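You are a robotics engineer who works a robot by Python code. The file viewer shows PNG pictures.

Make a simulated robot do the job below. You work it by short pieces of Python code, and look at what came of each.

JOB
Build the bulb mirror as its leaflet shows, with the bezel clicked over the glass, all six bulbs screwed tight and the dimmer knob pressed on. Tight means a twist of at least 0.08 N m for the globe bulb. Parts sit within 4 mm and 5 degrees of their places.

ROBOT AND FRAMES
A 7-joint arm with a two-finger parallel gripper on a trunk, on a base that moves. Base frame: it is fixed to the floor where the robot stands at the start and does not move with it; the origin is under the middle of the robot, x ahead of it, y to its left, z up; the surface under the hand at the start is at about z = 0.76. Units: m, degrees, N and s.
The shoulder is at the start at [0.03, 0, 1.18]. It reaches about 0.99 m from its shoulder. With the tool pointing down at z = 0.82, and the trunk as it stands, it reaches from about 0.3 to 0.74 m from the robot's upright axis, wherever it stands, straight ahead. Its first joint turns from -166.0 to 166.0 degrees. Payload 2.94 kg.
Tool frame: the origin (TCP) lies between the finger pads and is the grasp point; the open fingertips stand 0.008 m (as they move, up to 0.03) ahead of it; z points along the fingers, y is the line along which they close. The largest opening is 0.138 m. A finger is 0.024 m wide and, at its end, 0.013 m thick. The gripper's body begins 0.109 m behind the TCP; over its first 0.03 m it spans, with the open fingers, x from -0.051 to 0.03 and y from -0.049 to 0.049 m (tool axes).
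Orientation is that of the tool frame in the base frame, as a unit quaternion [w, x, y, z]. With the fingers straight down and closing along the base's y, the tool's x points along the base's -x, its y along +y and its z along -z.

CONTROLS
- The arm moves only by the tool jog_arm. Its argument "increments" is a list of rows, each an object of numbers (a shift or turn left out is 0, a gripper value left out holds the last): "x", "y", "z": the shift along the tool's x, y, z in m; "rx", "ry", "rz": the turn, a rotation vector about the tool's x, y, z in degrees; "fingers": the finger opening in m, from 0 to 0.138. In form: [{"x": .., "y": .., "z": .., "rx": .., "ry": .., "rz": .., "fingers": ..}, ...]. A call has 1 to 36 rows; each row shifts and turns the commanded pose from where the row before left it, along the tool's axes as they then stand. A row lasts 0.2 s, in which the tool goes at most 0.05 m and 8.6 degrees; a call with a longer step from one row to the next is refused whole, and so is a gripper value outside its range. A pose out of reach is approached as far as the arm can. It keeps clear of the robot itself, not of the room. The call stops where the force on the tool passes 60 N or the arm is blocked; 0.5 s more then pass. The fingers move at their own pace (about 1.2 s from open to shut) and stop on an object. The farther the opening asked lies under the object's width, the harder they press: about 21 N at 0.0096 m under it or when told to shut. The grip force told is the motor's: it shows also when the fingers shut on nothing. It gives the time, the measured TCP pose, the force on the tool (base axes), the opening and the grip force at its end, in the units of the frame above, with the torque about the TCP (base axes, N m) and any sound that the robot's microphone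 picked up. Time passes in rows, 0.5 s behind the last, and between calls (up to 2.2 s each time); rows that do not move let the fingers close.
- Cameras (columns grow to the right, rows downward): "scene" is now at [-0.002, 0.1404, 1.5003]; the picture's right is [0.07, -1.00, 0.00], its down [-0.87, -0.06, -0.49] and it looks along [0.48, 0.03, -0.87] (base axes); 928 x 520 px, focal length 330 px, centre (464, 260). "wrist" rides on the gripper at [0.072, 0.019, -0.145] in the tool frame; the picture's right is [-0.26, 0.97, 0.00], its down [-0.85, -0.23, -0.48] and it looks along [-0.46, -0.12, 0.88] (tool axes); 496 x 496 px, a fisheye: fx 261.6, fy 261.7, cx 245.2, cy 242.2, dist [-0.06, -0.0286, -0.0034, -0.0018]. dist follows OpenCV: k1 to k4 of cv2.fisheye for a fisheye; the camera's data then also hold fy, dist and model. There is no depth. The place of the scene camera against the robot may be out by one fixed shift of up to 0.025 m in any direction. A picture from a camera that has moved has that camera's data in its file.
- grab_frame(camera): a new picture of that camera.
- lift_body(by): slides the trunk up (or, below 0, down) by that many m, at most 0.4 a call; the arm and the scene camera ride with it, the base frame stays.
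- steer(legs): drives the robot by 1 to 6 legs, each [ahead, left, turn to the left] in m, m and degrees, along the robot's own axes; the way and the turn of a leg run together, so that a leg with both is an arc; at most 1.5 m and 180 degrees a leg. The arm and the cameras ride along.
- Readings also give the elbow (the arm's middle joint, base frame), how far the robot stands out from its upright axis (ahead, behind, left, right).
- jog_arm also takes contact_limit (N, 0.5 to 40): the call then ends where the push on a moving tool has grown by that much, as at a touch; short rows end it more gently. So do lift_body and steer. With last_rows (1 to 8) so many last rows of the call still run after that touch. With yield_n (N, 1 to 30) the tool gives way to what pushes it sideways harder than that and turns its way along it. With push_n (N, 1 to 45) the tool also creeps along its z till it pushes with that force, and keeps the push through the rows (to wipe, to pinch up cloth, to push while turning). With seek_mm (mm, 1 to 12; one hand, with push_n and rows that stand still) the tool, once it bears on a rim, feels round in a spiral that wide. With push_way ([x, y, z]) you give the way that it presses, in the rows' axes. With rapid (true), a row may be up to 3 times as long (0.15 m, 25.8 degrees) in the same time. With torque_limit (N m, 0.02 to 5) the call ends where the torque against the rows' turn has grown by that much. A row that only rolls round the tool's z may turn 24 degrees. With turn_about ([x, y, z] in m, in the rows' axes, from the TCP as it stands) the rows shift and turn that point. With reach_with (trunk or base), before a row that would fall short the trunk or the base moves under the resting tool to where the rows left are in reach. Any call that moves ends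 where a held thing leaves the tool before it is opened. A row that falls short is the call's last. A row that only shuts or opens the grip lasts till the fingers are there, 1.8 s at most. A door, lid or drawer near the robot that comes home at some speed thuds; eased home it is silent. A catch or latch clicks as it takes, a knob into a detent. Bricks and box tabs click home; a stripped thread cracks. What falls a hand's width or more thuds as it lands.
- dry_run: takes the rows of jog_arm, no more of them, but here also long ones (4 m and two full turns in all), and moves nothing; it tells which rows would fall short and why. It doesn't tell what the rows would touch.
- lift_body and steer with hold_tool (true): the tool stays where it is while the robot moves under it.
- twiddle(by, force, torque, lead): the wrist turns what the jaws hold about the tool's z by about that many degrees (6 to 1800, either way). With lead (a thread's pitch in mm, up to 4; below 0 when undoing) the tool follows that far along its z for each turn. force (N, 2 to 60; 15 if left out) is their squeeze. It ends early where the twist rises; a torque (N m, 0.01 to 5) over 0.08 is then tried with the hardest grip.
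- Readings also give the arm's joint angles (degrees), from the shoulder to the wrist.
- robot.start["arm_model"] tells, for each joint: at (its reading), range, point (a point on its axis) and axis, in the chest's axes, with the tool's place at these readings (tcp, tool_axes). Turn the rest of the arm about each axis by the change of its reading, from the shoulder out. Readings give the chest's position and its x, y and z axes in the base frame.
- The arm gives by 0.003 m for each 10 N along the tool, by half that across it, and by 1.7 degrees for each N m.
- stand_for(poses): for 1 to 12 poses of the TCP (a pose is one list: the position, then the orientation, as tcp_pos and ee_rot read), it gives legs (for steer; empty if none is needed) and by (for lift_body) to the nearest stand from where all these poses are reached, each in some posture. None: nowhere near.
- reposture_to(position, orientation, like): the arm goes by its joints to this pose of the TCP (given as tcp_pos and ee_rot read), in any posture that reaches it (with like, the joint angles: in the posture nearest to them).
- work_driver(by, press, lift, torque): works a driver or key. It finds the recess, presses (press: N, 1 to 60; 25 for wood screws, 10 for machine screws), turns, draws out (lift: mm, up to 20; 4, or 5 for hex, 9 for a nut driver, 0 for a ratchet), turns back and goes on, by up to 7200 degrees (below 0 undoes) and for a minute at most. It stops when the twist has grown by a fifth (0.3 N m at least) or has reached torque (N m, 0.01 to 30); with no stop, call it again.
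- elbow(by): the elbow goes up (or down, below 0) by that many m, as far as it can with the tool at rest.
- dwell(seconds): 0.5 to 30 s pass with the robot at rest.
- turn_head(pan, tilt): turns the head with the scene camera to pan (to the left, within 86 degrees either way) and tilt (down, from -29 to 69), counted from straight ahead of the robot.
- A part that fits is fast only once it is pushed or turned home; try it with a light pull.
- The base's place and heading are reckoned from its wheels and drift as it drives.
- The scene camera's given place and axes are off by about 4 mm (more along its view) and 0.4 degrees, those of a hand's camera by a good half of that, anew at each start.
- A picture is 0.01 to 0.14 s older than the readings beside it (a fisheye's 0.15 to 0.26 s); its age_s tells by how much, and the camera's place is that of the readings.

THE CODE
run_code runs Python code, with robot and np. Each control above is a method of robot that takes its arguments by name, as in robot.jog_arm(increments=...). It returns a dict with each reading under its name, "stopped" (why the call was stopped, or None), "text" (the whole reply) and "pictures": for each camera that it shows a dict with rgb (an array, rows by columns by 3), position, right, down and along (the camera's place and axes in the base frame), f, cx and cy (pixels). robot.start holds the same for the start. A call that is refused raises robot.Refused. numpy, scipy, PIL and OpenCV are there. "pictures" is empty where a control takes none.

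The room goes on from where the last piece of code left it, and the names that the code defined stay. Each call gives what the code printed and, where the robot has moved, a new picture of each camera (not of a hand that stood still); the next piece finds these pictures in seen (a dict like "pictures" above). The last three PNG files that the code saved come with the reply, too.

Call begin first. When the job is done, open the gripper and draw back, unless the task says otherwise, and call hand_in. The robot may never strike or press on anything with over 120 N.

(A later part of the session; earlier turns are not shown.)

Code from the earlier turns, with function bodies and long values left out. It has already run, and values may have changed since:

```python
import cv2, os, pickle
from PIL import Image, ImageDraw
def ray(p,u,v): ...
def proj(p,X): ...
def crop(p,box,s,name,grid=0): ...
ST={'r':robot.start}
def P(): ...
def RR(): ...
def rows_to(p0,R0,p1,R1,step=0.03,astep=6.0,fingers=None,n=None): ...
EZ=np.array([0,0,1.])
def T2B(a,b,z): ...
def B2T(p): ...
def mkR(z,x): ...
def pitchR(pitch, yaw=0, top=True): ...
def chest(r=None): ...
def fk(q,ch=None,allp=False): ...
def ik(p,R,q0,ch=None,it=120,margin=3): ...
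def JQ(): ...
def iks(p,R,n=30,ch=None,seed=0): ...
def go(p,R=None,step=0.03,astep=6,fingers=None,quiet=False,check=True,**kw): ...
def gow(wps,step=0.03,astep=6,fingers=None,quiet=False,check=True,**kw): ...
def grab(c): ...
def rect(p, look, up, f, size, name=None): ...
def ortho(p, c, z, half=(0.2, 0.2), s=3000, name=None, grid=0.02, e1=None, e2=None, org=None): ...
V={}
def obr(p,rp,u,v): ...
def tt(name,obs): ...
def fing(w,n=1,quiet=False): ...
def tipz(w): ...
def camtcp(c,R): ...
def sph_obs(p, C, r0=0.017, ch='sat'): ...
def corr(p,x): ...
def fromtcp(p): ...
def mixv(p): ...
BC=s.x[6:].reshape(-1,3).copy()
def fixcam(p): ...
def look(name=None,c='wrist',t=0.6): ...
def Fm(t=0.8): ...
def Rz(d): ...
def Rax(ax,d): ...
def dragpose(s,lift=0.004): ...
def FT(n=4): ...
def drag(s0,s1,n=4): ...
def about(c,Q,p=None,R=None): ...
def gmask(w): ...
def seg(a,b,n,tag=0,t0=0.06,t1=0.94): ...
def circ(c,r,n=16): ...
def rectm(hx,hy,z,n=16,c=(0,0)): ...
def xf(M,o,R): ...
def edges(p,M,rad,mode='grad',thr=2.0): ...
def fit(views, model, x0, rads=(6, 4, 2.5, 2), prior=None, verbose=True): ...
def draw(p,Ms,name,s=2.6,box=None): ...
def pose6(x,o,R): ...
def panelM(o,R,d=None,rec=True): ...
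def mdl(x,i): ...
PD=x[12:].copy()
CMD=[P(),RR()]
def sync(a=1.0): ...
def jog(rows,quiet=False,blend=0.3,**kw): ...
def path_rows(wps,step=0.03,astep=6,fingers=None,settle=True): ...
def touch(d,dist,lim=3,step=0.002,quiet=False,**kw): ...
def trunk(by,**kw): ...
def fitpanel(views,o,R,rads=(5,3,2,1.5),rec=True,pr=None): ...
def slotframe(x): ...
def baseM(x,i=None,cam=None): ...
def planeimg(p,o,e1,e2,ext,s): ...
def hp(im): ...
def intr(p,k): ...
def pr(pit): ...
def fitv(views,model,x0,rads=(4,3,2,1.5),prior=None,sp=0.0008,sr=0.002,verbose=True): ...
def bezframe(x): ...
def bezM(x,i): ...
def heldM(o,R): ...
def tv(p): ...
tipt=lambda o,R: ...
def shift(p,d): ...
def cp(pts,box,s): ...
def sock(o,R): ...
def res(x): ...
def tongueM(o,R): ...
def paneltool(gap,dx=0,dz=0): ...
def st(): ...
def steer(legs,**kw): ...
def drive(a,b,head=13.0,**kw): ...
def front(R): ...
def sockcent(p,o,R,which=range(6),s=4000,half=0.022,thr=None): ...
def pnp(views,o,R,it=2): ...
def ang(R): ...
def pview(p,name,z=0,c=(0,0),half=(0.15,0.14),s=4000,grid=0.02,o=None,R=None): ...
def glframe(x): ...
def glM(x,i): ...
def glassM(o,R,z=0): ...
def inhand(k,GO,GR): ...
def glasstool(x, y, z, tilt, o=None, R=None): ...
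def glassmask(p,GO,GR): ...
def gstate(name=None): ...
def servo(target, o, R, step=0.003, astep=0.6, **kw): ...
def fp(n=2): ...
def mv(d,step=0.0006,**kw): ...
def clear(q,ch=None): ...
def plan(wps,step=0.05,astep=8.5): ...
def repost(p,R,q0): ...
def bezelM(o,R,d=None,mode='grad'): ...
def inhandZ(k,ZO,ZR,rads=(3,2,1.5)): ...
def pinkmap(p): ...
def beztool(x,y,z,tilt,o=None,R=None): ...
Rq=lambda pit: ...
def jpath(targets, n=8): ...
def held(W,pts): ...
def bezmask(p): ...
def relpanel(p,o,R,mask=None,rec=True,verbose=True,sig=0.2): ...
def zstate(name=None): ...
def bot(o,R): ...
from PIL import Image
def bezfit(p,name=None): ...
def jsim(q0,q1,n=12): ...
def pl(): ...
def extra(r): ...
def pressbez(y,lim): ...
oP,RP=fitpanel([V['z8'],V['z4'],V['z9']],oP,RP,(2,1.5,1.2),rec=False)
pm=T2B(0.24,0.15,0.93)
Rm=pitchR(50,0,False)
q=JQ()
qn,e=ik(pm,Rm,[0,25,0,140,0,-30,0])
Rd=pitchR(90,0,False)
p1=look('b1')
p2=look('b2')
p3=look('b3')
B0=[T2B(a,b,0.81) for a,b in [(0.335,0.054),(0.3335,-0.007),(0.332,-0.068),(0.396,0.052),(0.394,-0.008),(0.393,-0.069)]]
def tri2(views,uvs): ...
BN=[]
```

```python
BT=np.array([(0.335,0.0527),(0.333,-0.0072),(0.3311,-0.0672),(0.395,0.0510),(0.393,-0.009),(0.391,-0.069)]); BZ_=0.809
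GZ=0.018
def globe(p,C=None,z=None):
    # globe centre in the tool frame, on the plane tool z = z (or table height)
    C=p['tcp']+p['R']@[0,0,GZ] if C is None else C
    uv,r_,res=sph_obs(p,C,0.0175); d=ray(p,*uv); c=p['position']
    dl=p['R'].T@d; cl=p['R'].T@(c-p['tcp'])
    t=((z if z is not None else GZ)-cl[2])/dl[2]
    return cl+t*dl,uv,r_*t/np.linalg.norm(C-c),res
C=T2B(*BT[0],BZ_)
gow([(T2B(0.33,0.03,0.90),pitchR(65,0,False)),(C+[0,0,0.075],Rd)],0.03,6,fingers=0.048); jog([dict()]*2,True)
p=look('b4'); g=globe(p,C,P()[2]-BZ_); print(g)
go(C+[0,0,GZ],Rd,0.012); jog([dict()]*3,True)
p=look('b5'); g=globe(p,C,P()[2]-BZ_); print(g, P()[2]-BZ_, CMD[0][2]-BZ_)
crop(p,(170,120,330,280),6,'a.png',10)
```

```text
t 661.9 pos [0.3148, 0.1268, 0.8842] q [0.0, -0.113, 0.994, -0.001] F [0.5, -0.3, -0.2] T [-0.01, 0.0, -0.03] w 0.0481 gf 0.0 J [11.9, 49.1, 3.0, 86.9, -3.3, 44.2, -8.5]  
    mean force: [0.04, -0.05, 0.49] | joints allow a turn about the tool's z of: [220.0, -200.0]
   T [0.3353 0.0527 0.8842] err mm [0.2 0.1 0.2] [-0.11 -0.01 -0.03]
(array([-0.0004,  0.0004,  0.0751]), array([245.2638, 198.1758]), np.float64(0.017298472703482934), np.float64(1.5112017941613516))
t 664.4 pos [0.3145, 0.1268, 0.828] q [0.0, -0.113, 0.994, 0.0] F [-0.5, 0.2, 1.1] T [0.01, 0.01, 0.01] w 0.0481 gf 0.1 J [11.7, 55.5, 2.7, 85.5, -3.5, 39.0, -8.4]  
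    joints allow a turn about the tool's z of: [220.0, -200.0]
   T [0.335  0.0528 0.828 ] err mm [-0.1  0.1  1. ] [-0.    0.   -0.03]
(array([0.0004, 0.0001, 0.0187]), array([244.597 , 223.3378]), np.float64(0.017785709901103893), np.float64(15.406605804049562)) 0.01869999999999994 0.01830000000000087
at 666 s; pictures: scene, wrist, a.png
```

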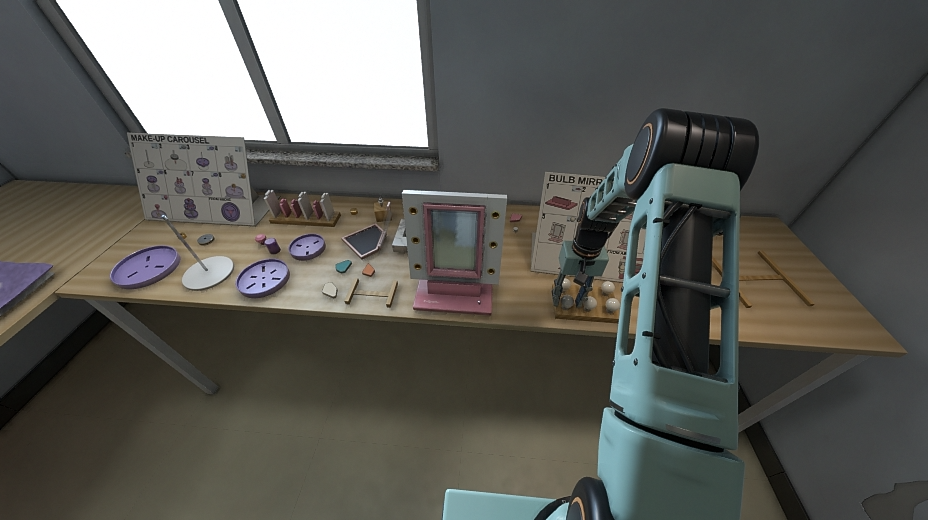

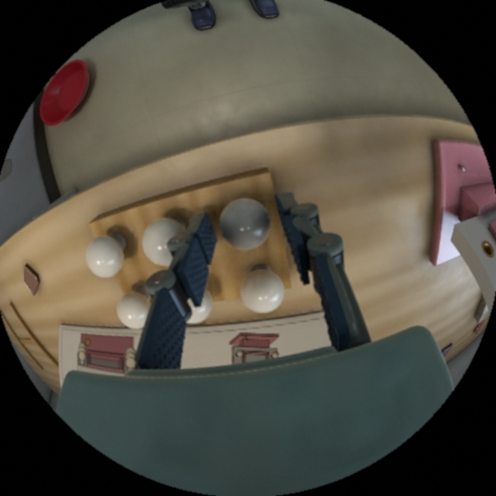

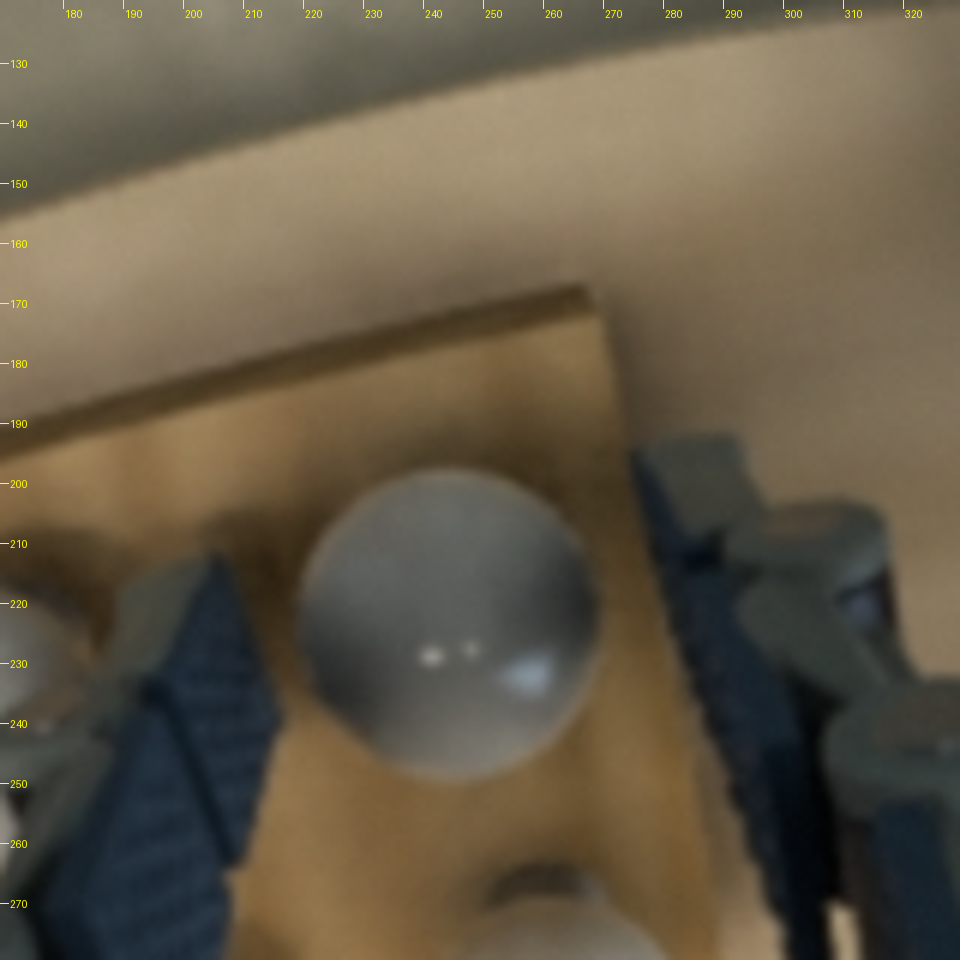

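```python
def sphM(p,C,r=0.0175,n=48):
    d=C-p['position']; D=np.linalg.norm(d); z=d/D; x=np.cross(z,p['down']); x/=np.linalg.norm(x); y=np.cross(z,x)
    c=C-z*r*r/D; rr=r*np.sqrt(1-(r/D)**2); t=np.linspace(0,2*np.pi,n,endpoint=False)[:,None]
    return np.c_[c+rr*(np.cos(t)*x+np.sin(t)*y),-np.sin(t)*x+np.cos(t)*y]
def gfit(p,z=None,x0=(0,0),mode='grad',verbose=False,rads=(3,2,1.5)):
    z=GZ if z is None else z
    f=lambda x,i:[(sphM(p,p['tcp']+p['R']@[x[0],x[1],z],0.0175+x[2]),mode)]
    x=fit([p],f,[x0[0],x0[1],0],rads,verbose=verbose); return x
print(gfit(V['b5'],0.0185,verbose=True)*1000)
F0,_=FT(2)
for w in (0.040,0.036,0.032,0.028):
    r=jog([dict(fingers=w),dict()],True,blend=0); print(r['grip_width'],r['grasp_force'],B2T(np.array(r['mean force'])-F0),extra(r))
p=look('b6'); print(gfit(p,0.0185,verbose=True)*1000)
for i in range(4):
    r=jog([dict(z=-0.002),dict(z=-0.002),dict(),dict()],True,blend=0); print(B2T(P()),B2T(np.array(r['mean force'])-F0),extra(r))
p=look('b7'); crop(p,(170,120,330,280),5,'a.png',10)
r=jog([dict(z=-0.01)]*6,True); p=look('b8'); print(gfit(p,0.0185,verbose=True)*1000); crop(p,(170,120,330,280),5,'b.png',10)
print(FT(3)[0]-F0)
ps=look('s1','scene'); crop(ps,(520,230,640,330),9,'c.png')
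```

```text
fit n 43 med res 0.11
[0.2343 0.085  0.2442]
0.0399 0.1 [ 0.1315 -0.4306 -0.145 ] []
0.0358 0.1 [-0.0289 -0.1473 -0.095 ] []
0.0344 3.5 [ 0.2147 -0.4704 -0.065 ] []
0.0344 11.7 [ 0.3234 -0.5775 -0.305 ] []
fit n 22 med res 0.08
[ 0.1416 -0.0479  0.3472]
[0.3354 0.0531 0.8331] [ 0.1832 -0.6068 -0.385 ] []
[0.3341 0.0534 0.835 ] [-0.0356 -0.1765  0.005 ] []
[0.3338 0.0518 0.8394] [ 0.0843 -0.235   0.075 ] []
[0.3354 0.0523 0.8435] [ 0.1645 -0.3767 -0.085 ] []
fit n 23 med res 0.19
[ 0.2162  0.3716 -0.2514]
[ 0.2583 -0.32   -0.445 ]
at 679 s; pictures: scene, wrist, a.png, b.png, c.png
```

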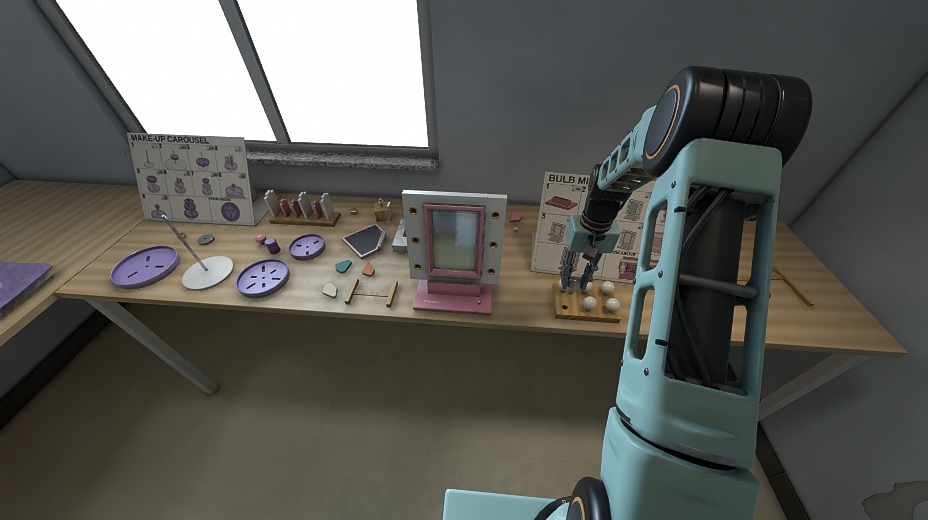

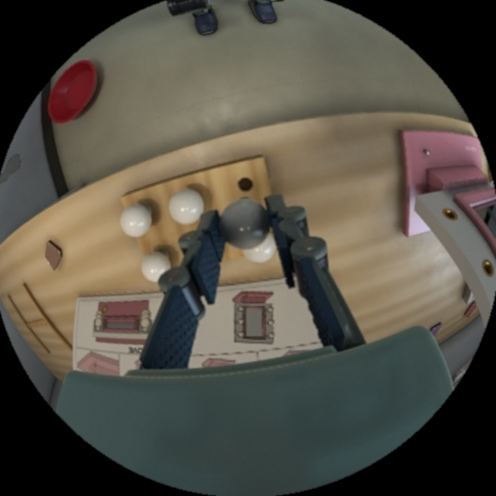

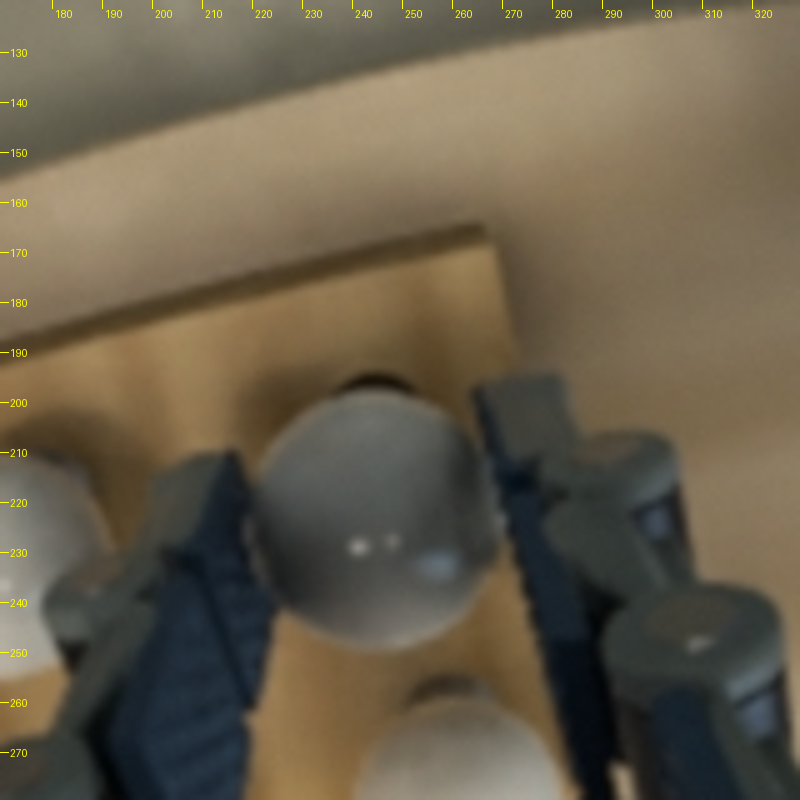

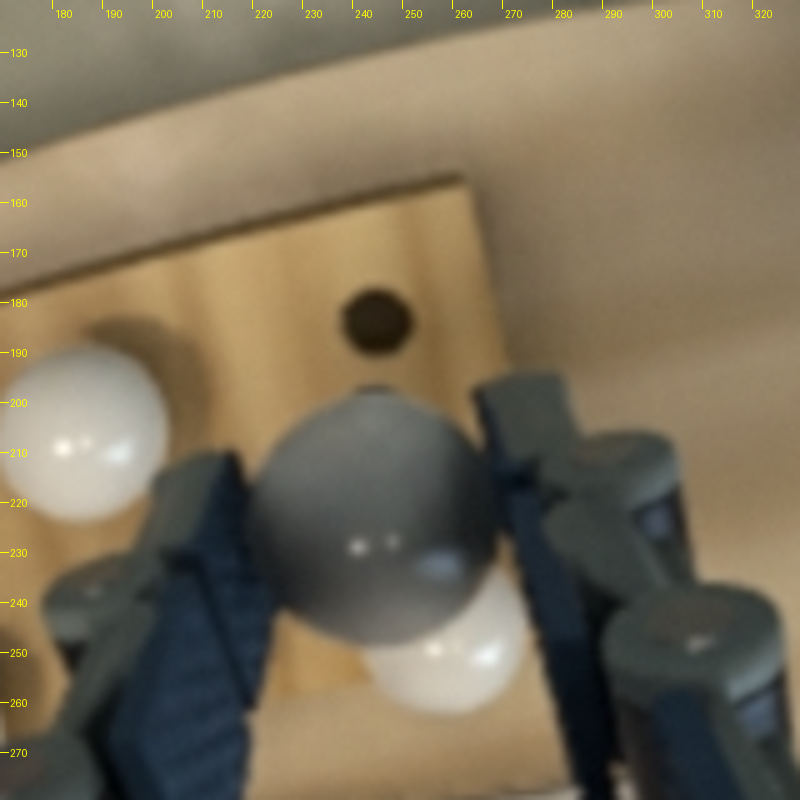

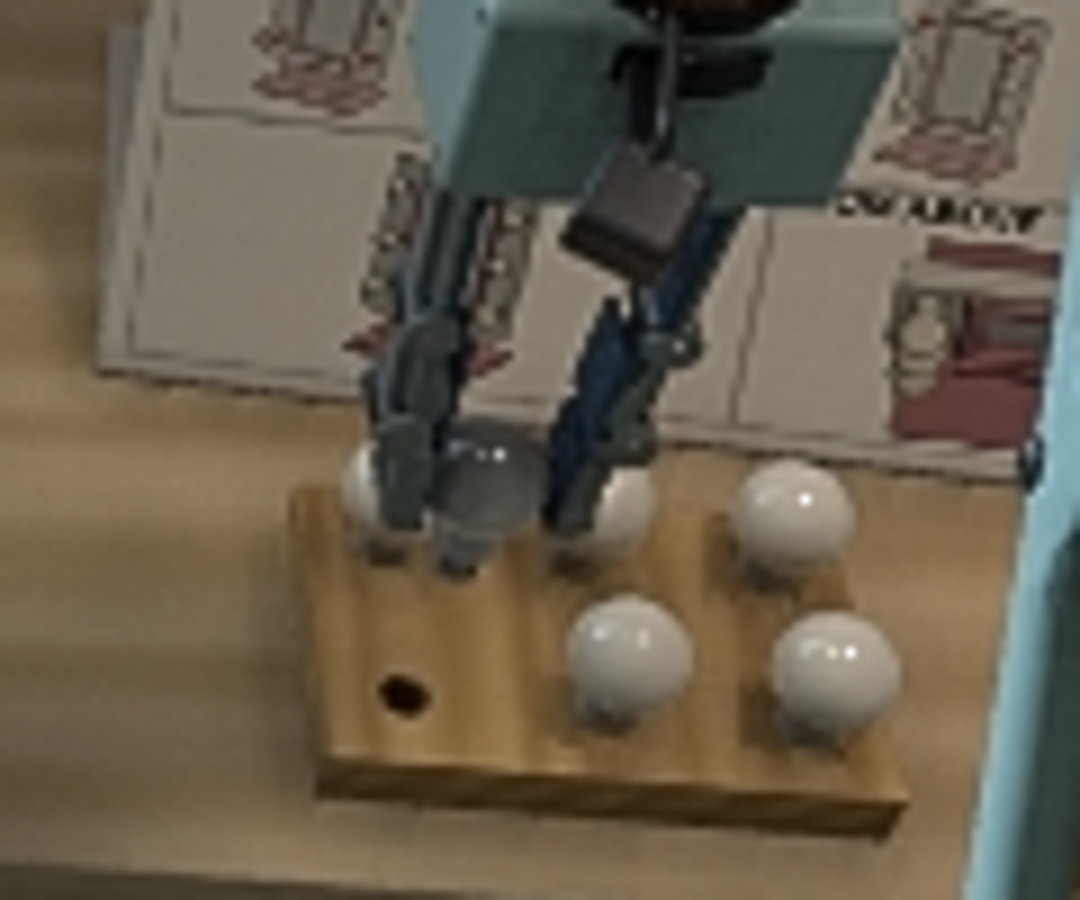

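```python
fing(0.026,1,True)
HP=np.array([[0,0,0.066],[0,0.04,0.03],[0,-0.04,0.03]])
W=[(T2B(0.31,0.09,0.93),pitchR(70,0,False)),(T2B(0.265,0.17,0.94),pitchR(48,0,False)),(T2B(0.27,0.27,0.95),pitchR(25,0,False)),(oP+RP@[0.0,0.02,0.11],front(RP))]
held(W,HP); plan(W)
gow(W,0.03,6); jog([dict()]*2,True)
p=look('c1'); Image.fromarray(p['rgb']).resize((992,992),Image.LANCZOS).save('w.png'); pview(p,'a.png',0.0,(0,0),(0.12,0.12),4500)
print(gfit(p,0.0185,verbose=True)*1000)
ps=look('s2','scene'); crop(ps,(400,200,520,320),8,'c.png')
```

```text
min dist to panel 0.044 min z 0.868 a range 0.29 0.36
[ 13.  32.   6. 115.  -1.  13.  -9.] 0.0001 elb [-0.    0.11  1.46] wr [0.22 0.09 1.19] {'upper': 0.467, 'fore': 0.187, 'wrist': 0.135, 'cam': 0.203}
[  2.  27.   6. 141.   6. -31.  -6.] 0.0001 elb [-0.02  0.15  1.48] wr [0.08 0.17 1.14] {'upper': 0.529, 'fore': 0.244, 'wrist': 0.144, 'cam': 0.239}
[-15.  43.  10. 144.  24. -73.  -4.] 0.0048 elb [0.04 0.23 1.41] wr [0.02 0.27 1.07] {'upper': 0.442, 'fore': 0.314, 'wrist': 0.164, 'cam': 0.264}
[-27.  51.  15. 132.  38. -88.  -8.] 0.0001 elb [0.05 0.3  1.38] wr [0.03 0.37 1.03] {'upper': 0.414, 'fore': 0.332, 'wrist': 0.16, 'cam': 0.235}
every row is in reach
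t 683.6 pos [0.2047, 0.4208, 0.9841] q [0.639, -0.079, 0.762, 0.067] F [0.9, 0.0, 1.1] T [0.0, 0.01, 0.01] w 0.0344 gf 12.7 J [-27.3, 50.7, 14.6, 132.0, 37.9, -88.1, -7.8]  
    mean force: [0.13, 0.42, -0.1] | joints allow a turn about the tool's z of: [260.0, -250.0]
   T [0.2941 0.364  0.9841] err mm [-0.3 -0.1 -0. ] [-0.05  0.05 -0.03]
fit n 25 med res 0.18
[0.3296 0.0468 0.2638]
at 685 s; pictures: scene, wrist, w.png, a.png, c.png
```

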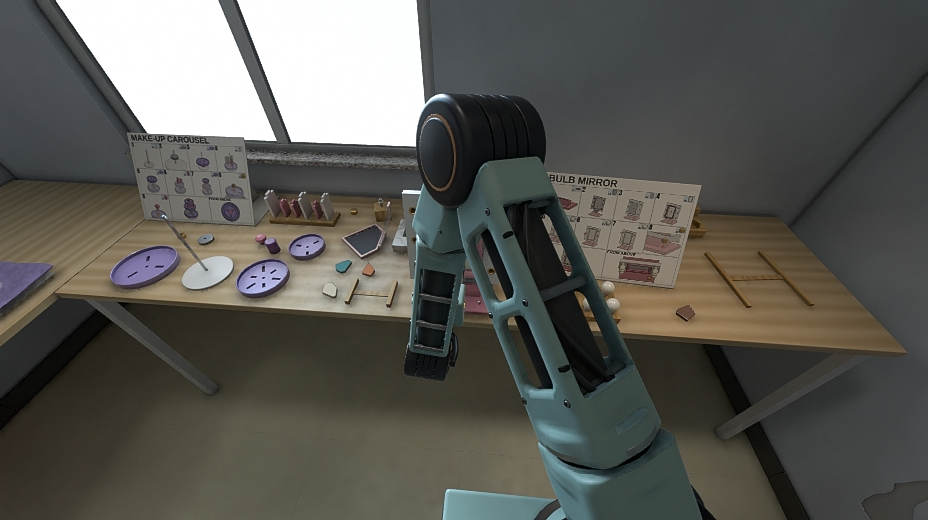

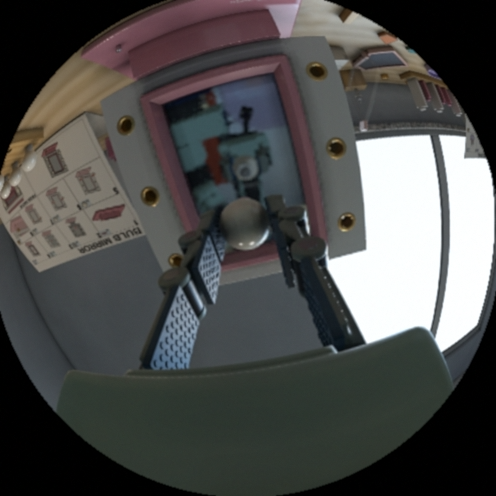

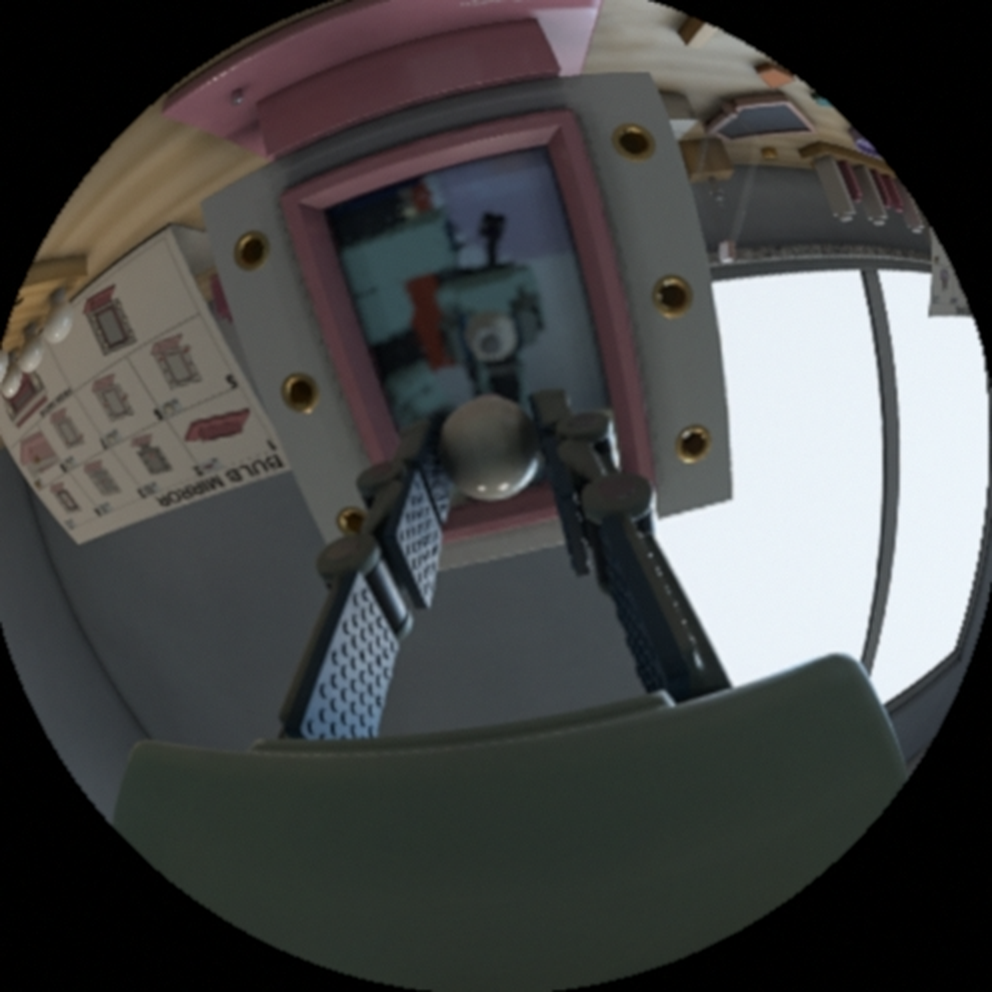

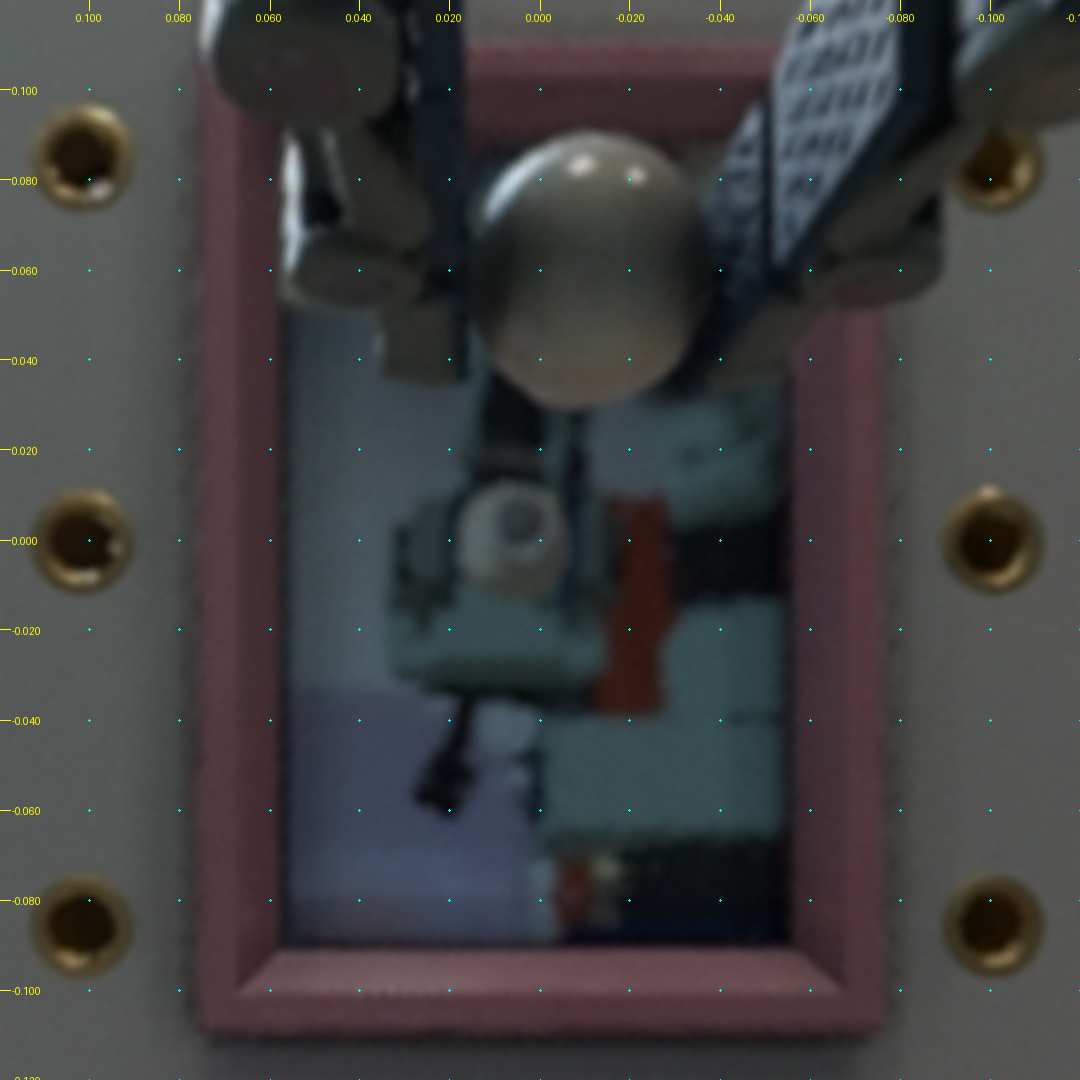

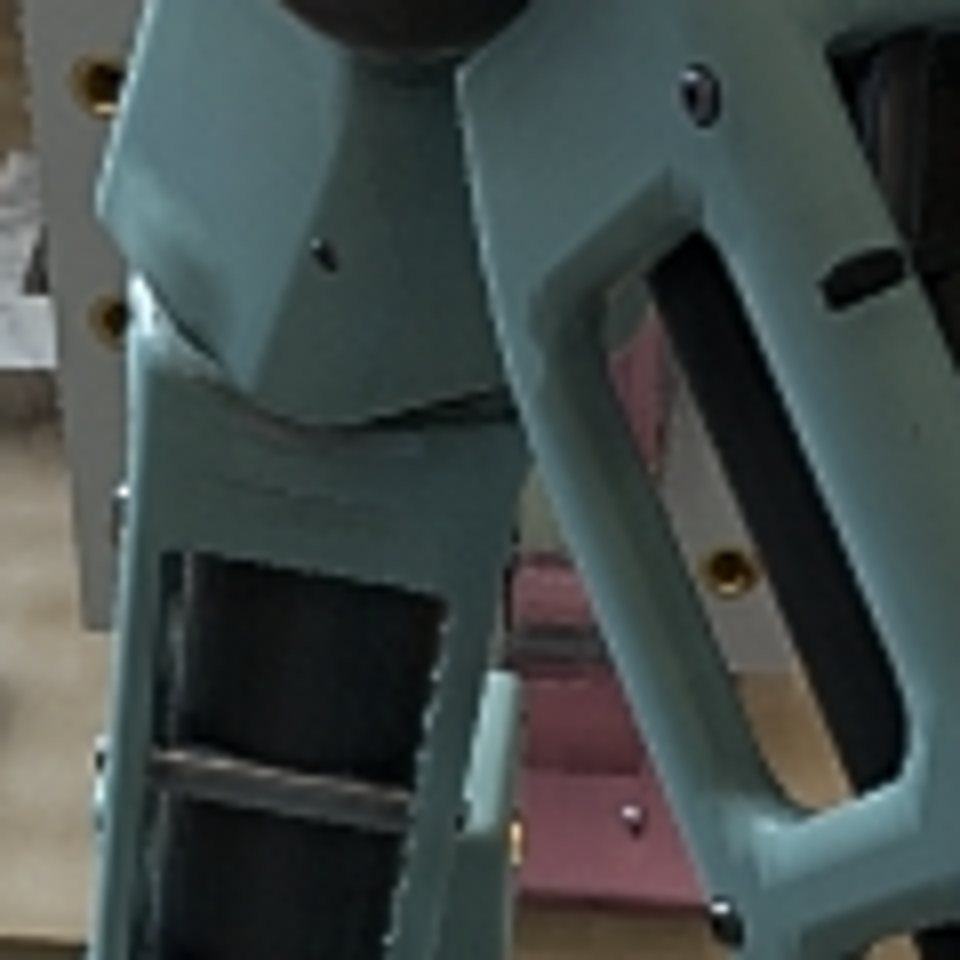

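```python
def enh(p,box,s,name,g=2.0):
    q=dict(p); q['rgb']=np.clip(255*(p['rgb']/255.*g)**0.8,0,255).astype(np.uint8); return crop(q,box,s,name,10)
enh(V['c1'],(210,140,280,260),9,'a.png')
print(B2T(ST['r']['elbow']))
Rs=RP@Rax([1,0,0],-35)@RP.T@front(RP); print(B2T(Rs[:,2]))
ps_=oP+RP@[0,-0.01,0.025]-Rs[:,2]*0.064
plan([(ps_,Rs)]); print((ps_+Rs@[0.072,0.019,-0.145]-oP)@RP)
```

```text
[0.0484 0.3001 1.3793]
[ 0.7074 -0.012  -0.7067]
[-18.  31.  15. 121.  65. -31. -44.] 0.0002 elb [-0.01  0.23  1.47] wr [0.14 0.37 1.18] {'upper': 0.442, 'fore': 0.255, 'wrist': 0.108, 'cam': 0.216}
every row is in reach
[-0.019   0.0509  0.2375]
at 685 s; pictures: scene, wrist, a.png
```

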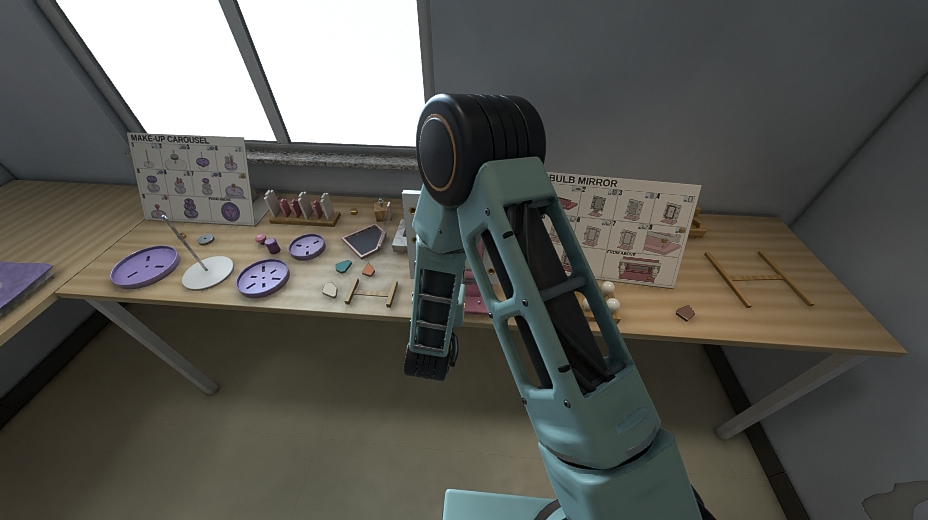

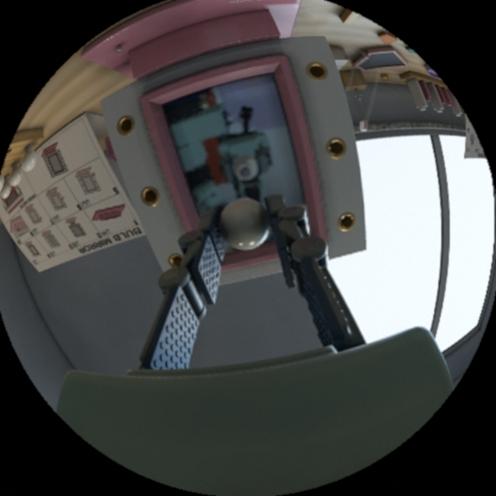

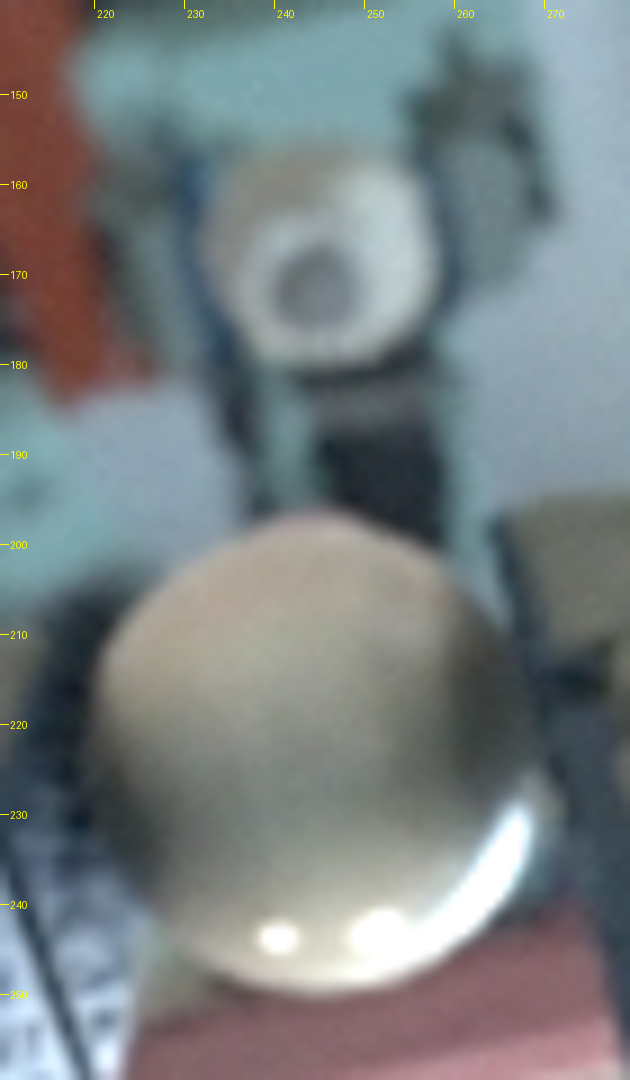

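```python
Rs=RP@Rax([1,0,0],-40)@RP.T@front(RP)
ps_=oP+RP@[0,-0.03,0.035]-Rs[:,2]*0.06
go(ps_,Rs,0.02,5); jog([dict()]*2,True)
p=look('c2'); enh(p,(200,150,300,270),9,'a.png',1.6)
```

```text
t 687.3 pos [0.2312, 0.425, 0.9682] q [0.342, -0.095, 0.934, 0.034] F [-0.2, 0.3, 0.0] T [-0.06, 0.01, -0.03] w 0.0344 gf 13.0 J [-19.4, 32.0, 13.3, 119.3, 72.8, -26.4, -50.7]  
    mean force: [-0.63, 0.06, -0.22] | joints allow a turn about the tool's z of: [280.0, -330.0]
   T [0.3209 0.3621 0.9682] err mm [ 0.1 -1.5  0.4] [-0.15 -0.21 -0.34]
at 688 s; pictures: scene, wrist, a.png
```

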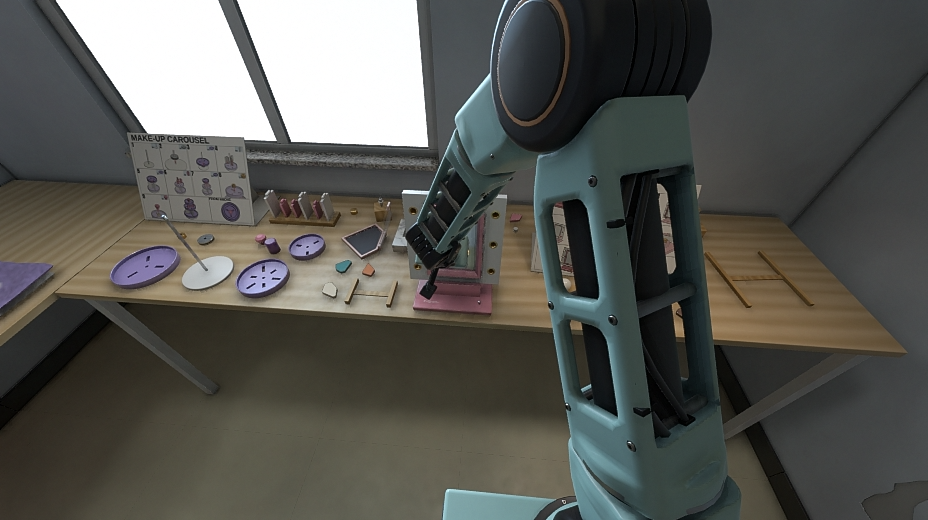

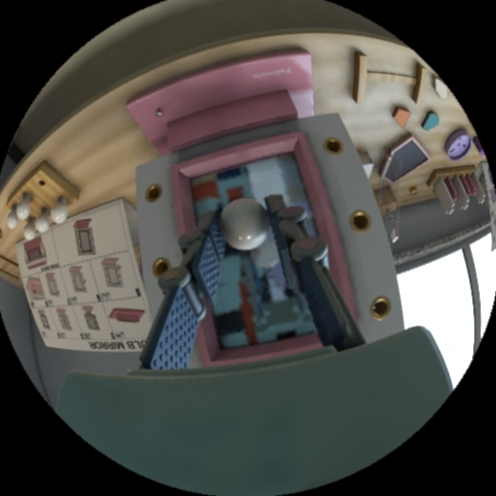

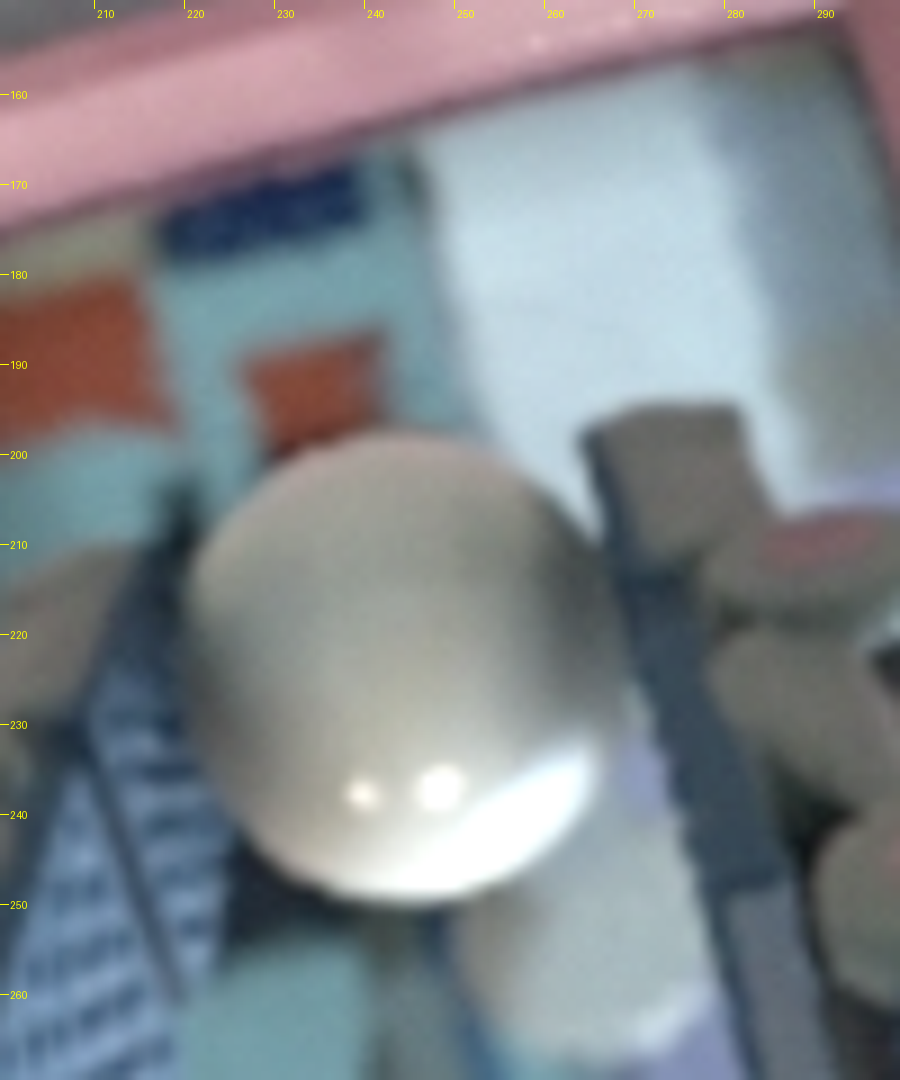

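```python
Rs2=RP@Rax([1,0,0],-28)@RP.T@front(RP)
ps2=oP+RP@[0,-0.035,0.035]-Rs2[:,2]*0.06
go(ps2+RP[:,2]*0.02,Rs2,0.02,5,quiet=True)
print(JQ())
r=jog([dict(rz=15.0)]*12); 
go(ps2,Rs2@Rz(180),0.01,quiet=True); jog([dict()]*2,True)
p=look('c3'); enh(p,(200,120,300,260),8,'a.png',1.6)
```

```text
[-20.6  35.9  17.5 129.6  49.1 -47.2 -23.4]
t 692.6 pos [0.2025, 0.4197, 0.9576] q [-0.048, 0.894, 0.092, 0.437] F [-0.1, 0.4, 0.4] T [-0.01, 0.0, 0.02] w 0.0344 gf 12.5 J [12.6, 54.2, 56.4, 129.6, 47.7, -69.7, 133.4]  
    joints allow a turn about the tool's z of: [90.0, -360.0]
at 695 s; pictures: scene, wrist, a.png
```

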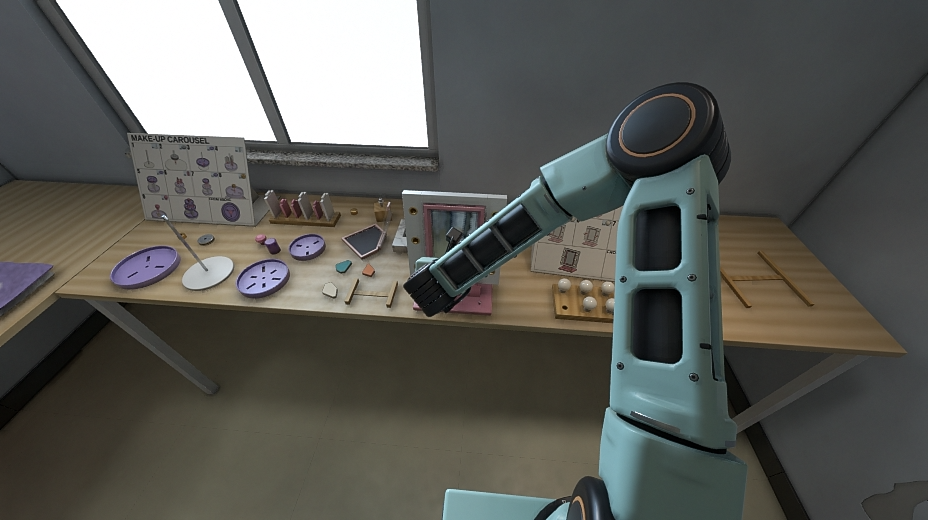

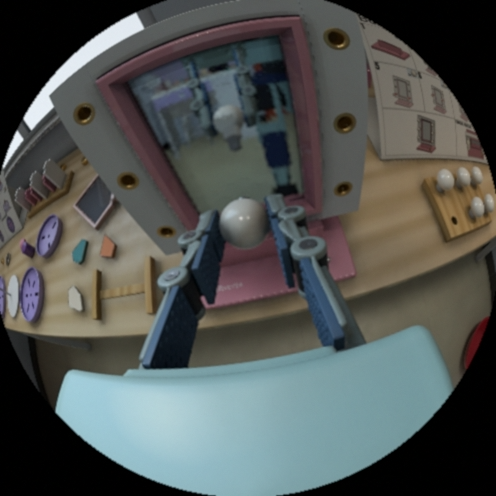

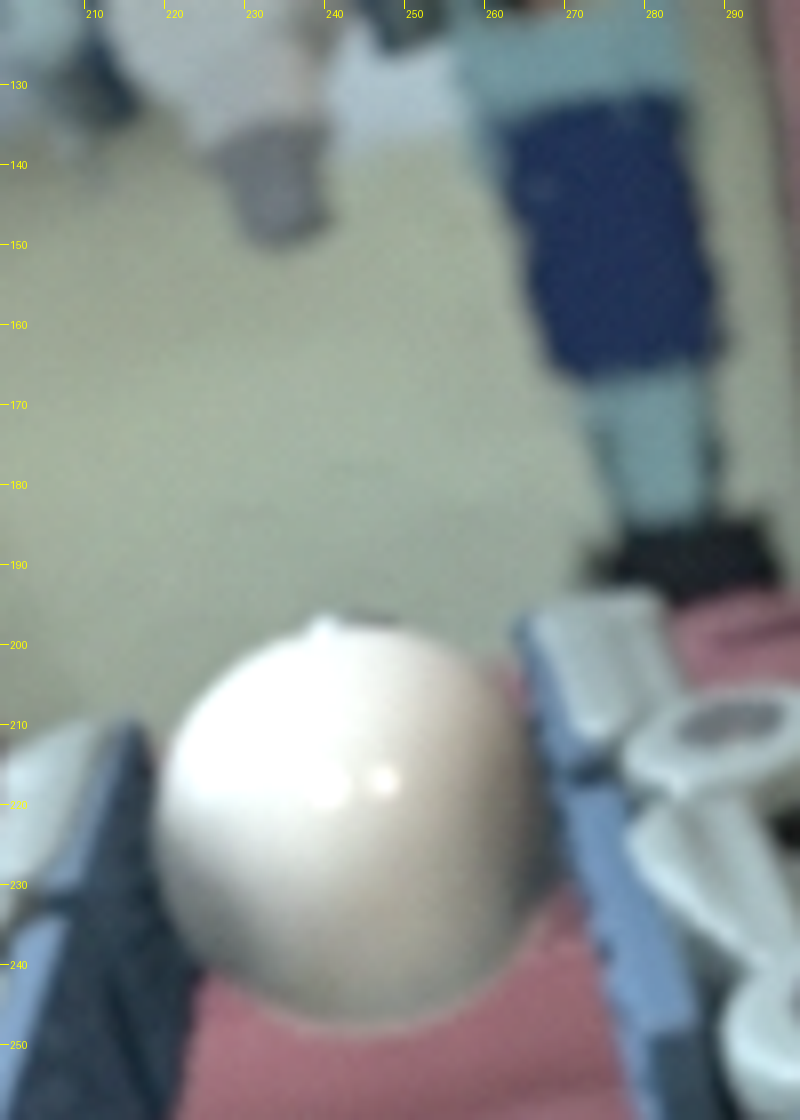

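```python
def mirr(X,o,R,zm=-0.005):
    L=(X-o)@R; L=L.copy(); L[...,2]=2*zm-L[...,2]; return o+L@R.T
def mview(p,name,zm=-0.005):
    o,R=relpanel(p,oP,RP,None,rec=False,sig=0.15)
    s=14000; y=(np.arange(840)-420)/s; z=-0.01+np.arange(1120)/s
    X=p['tcp']+y[None,:,None]*p['R'][:,1]+z[:,None,None]*p['R'][:,2]
    m=proj(p,mirr(X,o,R,zm)).astype(np.float32); im=cv2.remap(p['rgb'],m[...,0],m[...,1],cv2.INTER_CUBIC)
    im=Image.fromarray(np.clip(im*1.8,0,255).astype(np.uint8)); d=ImageDraw.Draw(im)
    for zz in np.arange(0,0.07,0.005):
        d.line([0,(zz+0.01)*s,20,(zz+0.01)*s],fill=(255,255,0)); d.text((22,(zz+0.01)*s-5),'%.3f'%zz,fill=(255,255,0))
        for yy in np.arange(-0.02,0.021,0.005): d.ellipse([420+yy*s-2,(zz+0.01)*s-2,420+yy*s+2,(zz+0.01)*s+2],fill=(255,0,0) if abs(yy)<1e-6 else (0,255,255))
    im.save(name); c=p['R'].T@(mirr(p['position'],o,R,zm)-p['tcp']); print('virtual cam in tool',c)
mview(V['c3'],'a.png')
print(gfit(V['c3'],0.0185,verbose=True)*1000)
```

```text
fit n 148 med res 0.29
virtual cam in tool [0.2482 0.0206 0.1886]
fit n 21 med res 0.08
[ 0.1674 -0.1147  0.164 ]
at 695 s; pictures: a.png
```

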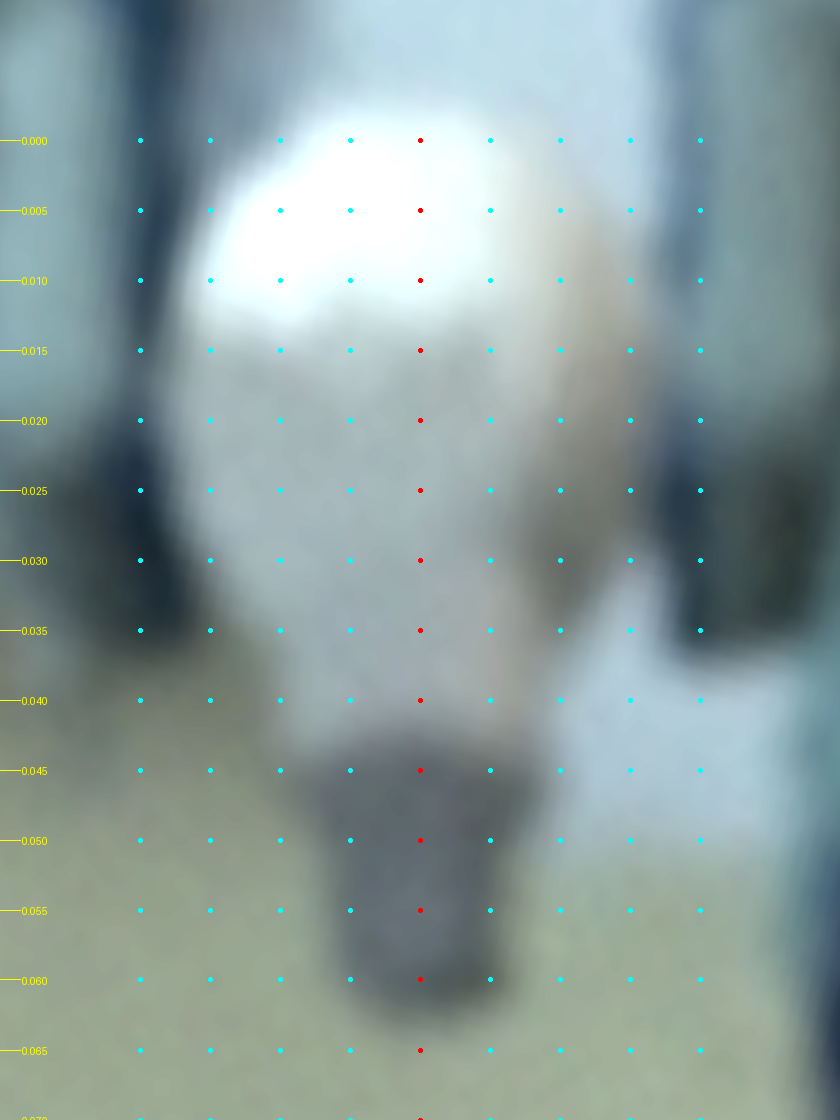

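```python
TIP=0.0595; DONE=[]
SK={'BL':(-0.1018,-0.0855),'BR':(0.1018,-0.0855),'ML':(-0.1018,0),'MR':(0.1018,0),'TL':(-0.1018,0.0855),'TR':(0.1018,0.0855)}
print(PD)
def sk(k,z=0,o=None,R=None):
    o=oP if o is None else o; R=RP if R is None else R
    return o+R@[np.sign(SK[k][0])*PD[2],PD[4]+np.sign(SK[k][1])*PD[3],z]
def bmask(p,heldb=True):
    m=gmask(p['w']); Cs=[(sk(k,0.031),0.020) for k in DONE]+[(sk(k,0.008),0.012) for k in DONE]
    if heldb: Cs+=[(p['tcp']+p['R']@[0,0,0.0185],0.0195),(p['tcp']+p['R']@[0,0,0.056],0.009)]
    for C,r_ in Cs: cv2.fillConvexPoly(m,cv2.convexHull(proj(p,sphM(p,C,r_)[:,:3]).astype(np.int32)),1)
    return m
def sockerr(k,name=None,heldb=True,local=True):
    p=look(name); o,R=relpanel(p,oP,RP,bmask(p,heldb),rec=False,sig=0.15,verbose=False)
    S=sk(k,0,o,R); e=p['R'].T@(S-p['tcp']); out=e.copy()
    if local:
        def md(x,i): return [(xf(circ((x[0],x[1],0),PD[5]),S,R),'chroma')]
        x=fit([p],md,[0,0],(2,1.5,1.2),verbose=False); out=p['R'].T@(S+R@[x[0],x[1],0]-p['tcp'])
    a=np.degrees(p['R'].T@(-R[:,2]))[:2]
    print(k,'socket in tool',(e*1000).round(1),'local',(out*1000).round(1),'axis',a.round(2),'panel',B2T(o),ang(R),'J',JQ().round(0))
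    return p,o,R,e,out
go(ps2+RP[:,2]*0.03,Rs2@Rz(180),0.01,quiet=True)
r=jog([dict(rz=-15.0)]*12,True)
go(sk('BL',TIP+0.03)+RP[:,0]*0.05+RP[:,1]*0.05,front(RP),0.03,5,quiet=True)
go(sk('BL',TIP+0.025),front(RP),0.02,5); jog([dict()]*2,True)
p,o,R,e,l=sockerr('BL','d1'); draw(p,panelM(o,R,rec=False),'a.png',2.4);
```

```text
[ 0.1258  0.1309  0.1018  0.0855 -0.0002  0.0112]
t 702.2 pos [0.19, 0.5222, 0.8759] q [0.639, -0.079, 0.762, 0.068] F [-1.0, -0.6, 0.5] T [-0.01, 0.0, 0.0] w 0.0344 gf 12.9 J [-37.7, 70.6, 15.2, 108.0, 43.9, -88.4, -11.8]  
    mean force: [-0.18, 0.91, 0.05] | joints allow a turn about the tool's z of: [250.0, -200.0]
   T [0.3026 0.4661 0.8759] err mm [-0.7  0.1  0.1] [0.03 0.06 0.05]
BL socket in tool [-2.  -2.3 86.6] local [-1.9 -2.1 86.6] axis [-0.28 -0.18] panel [0.4005 0.3601 0.9471] tilt 9.74 yaw -1.21 roll -0.09 J [-38.  71.  15. 108.  44. -88. -12.]
at 703 s; pictures: scene, wrist, a.png
```

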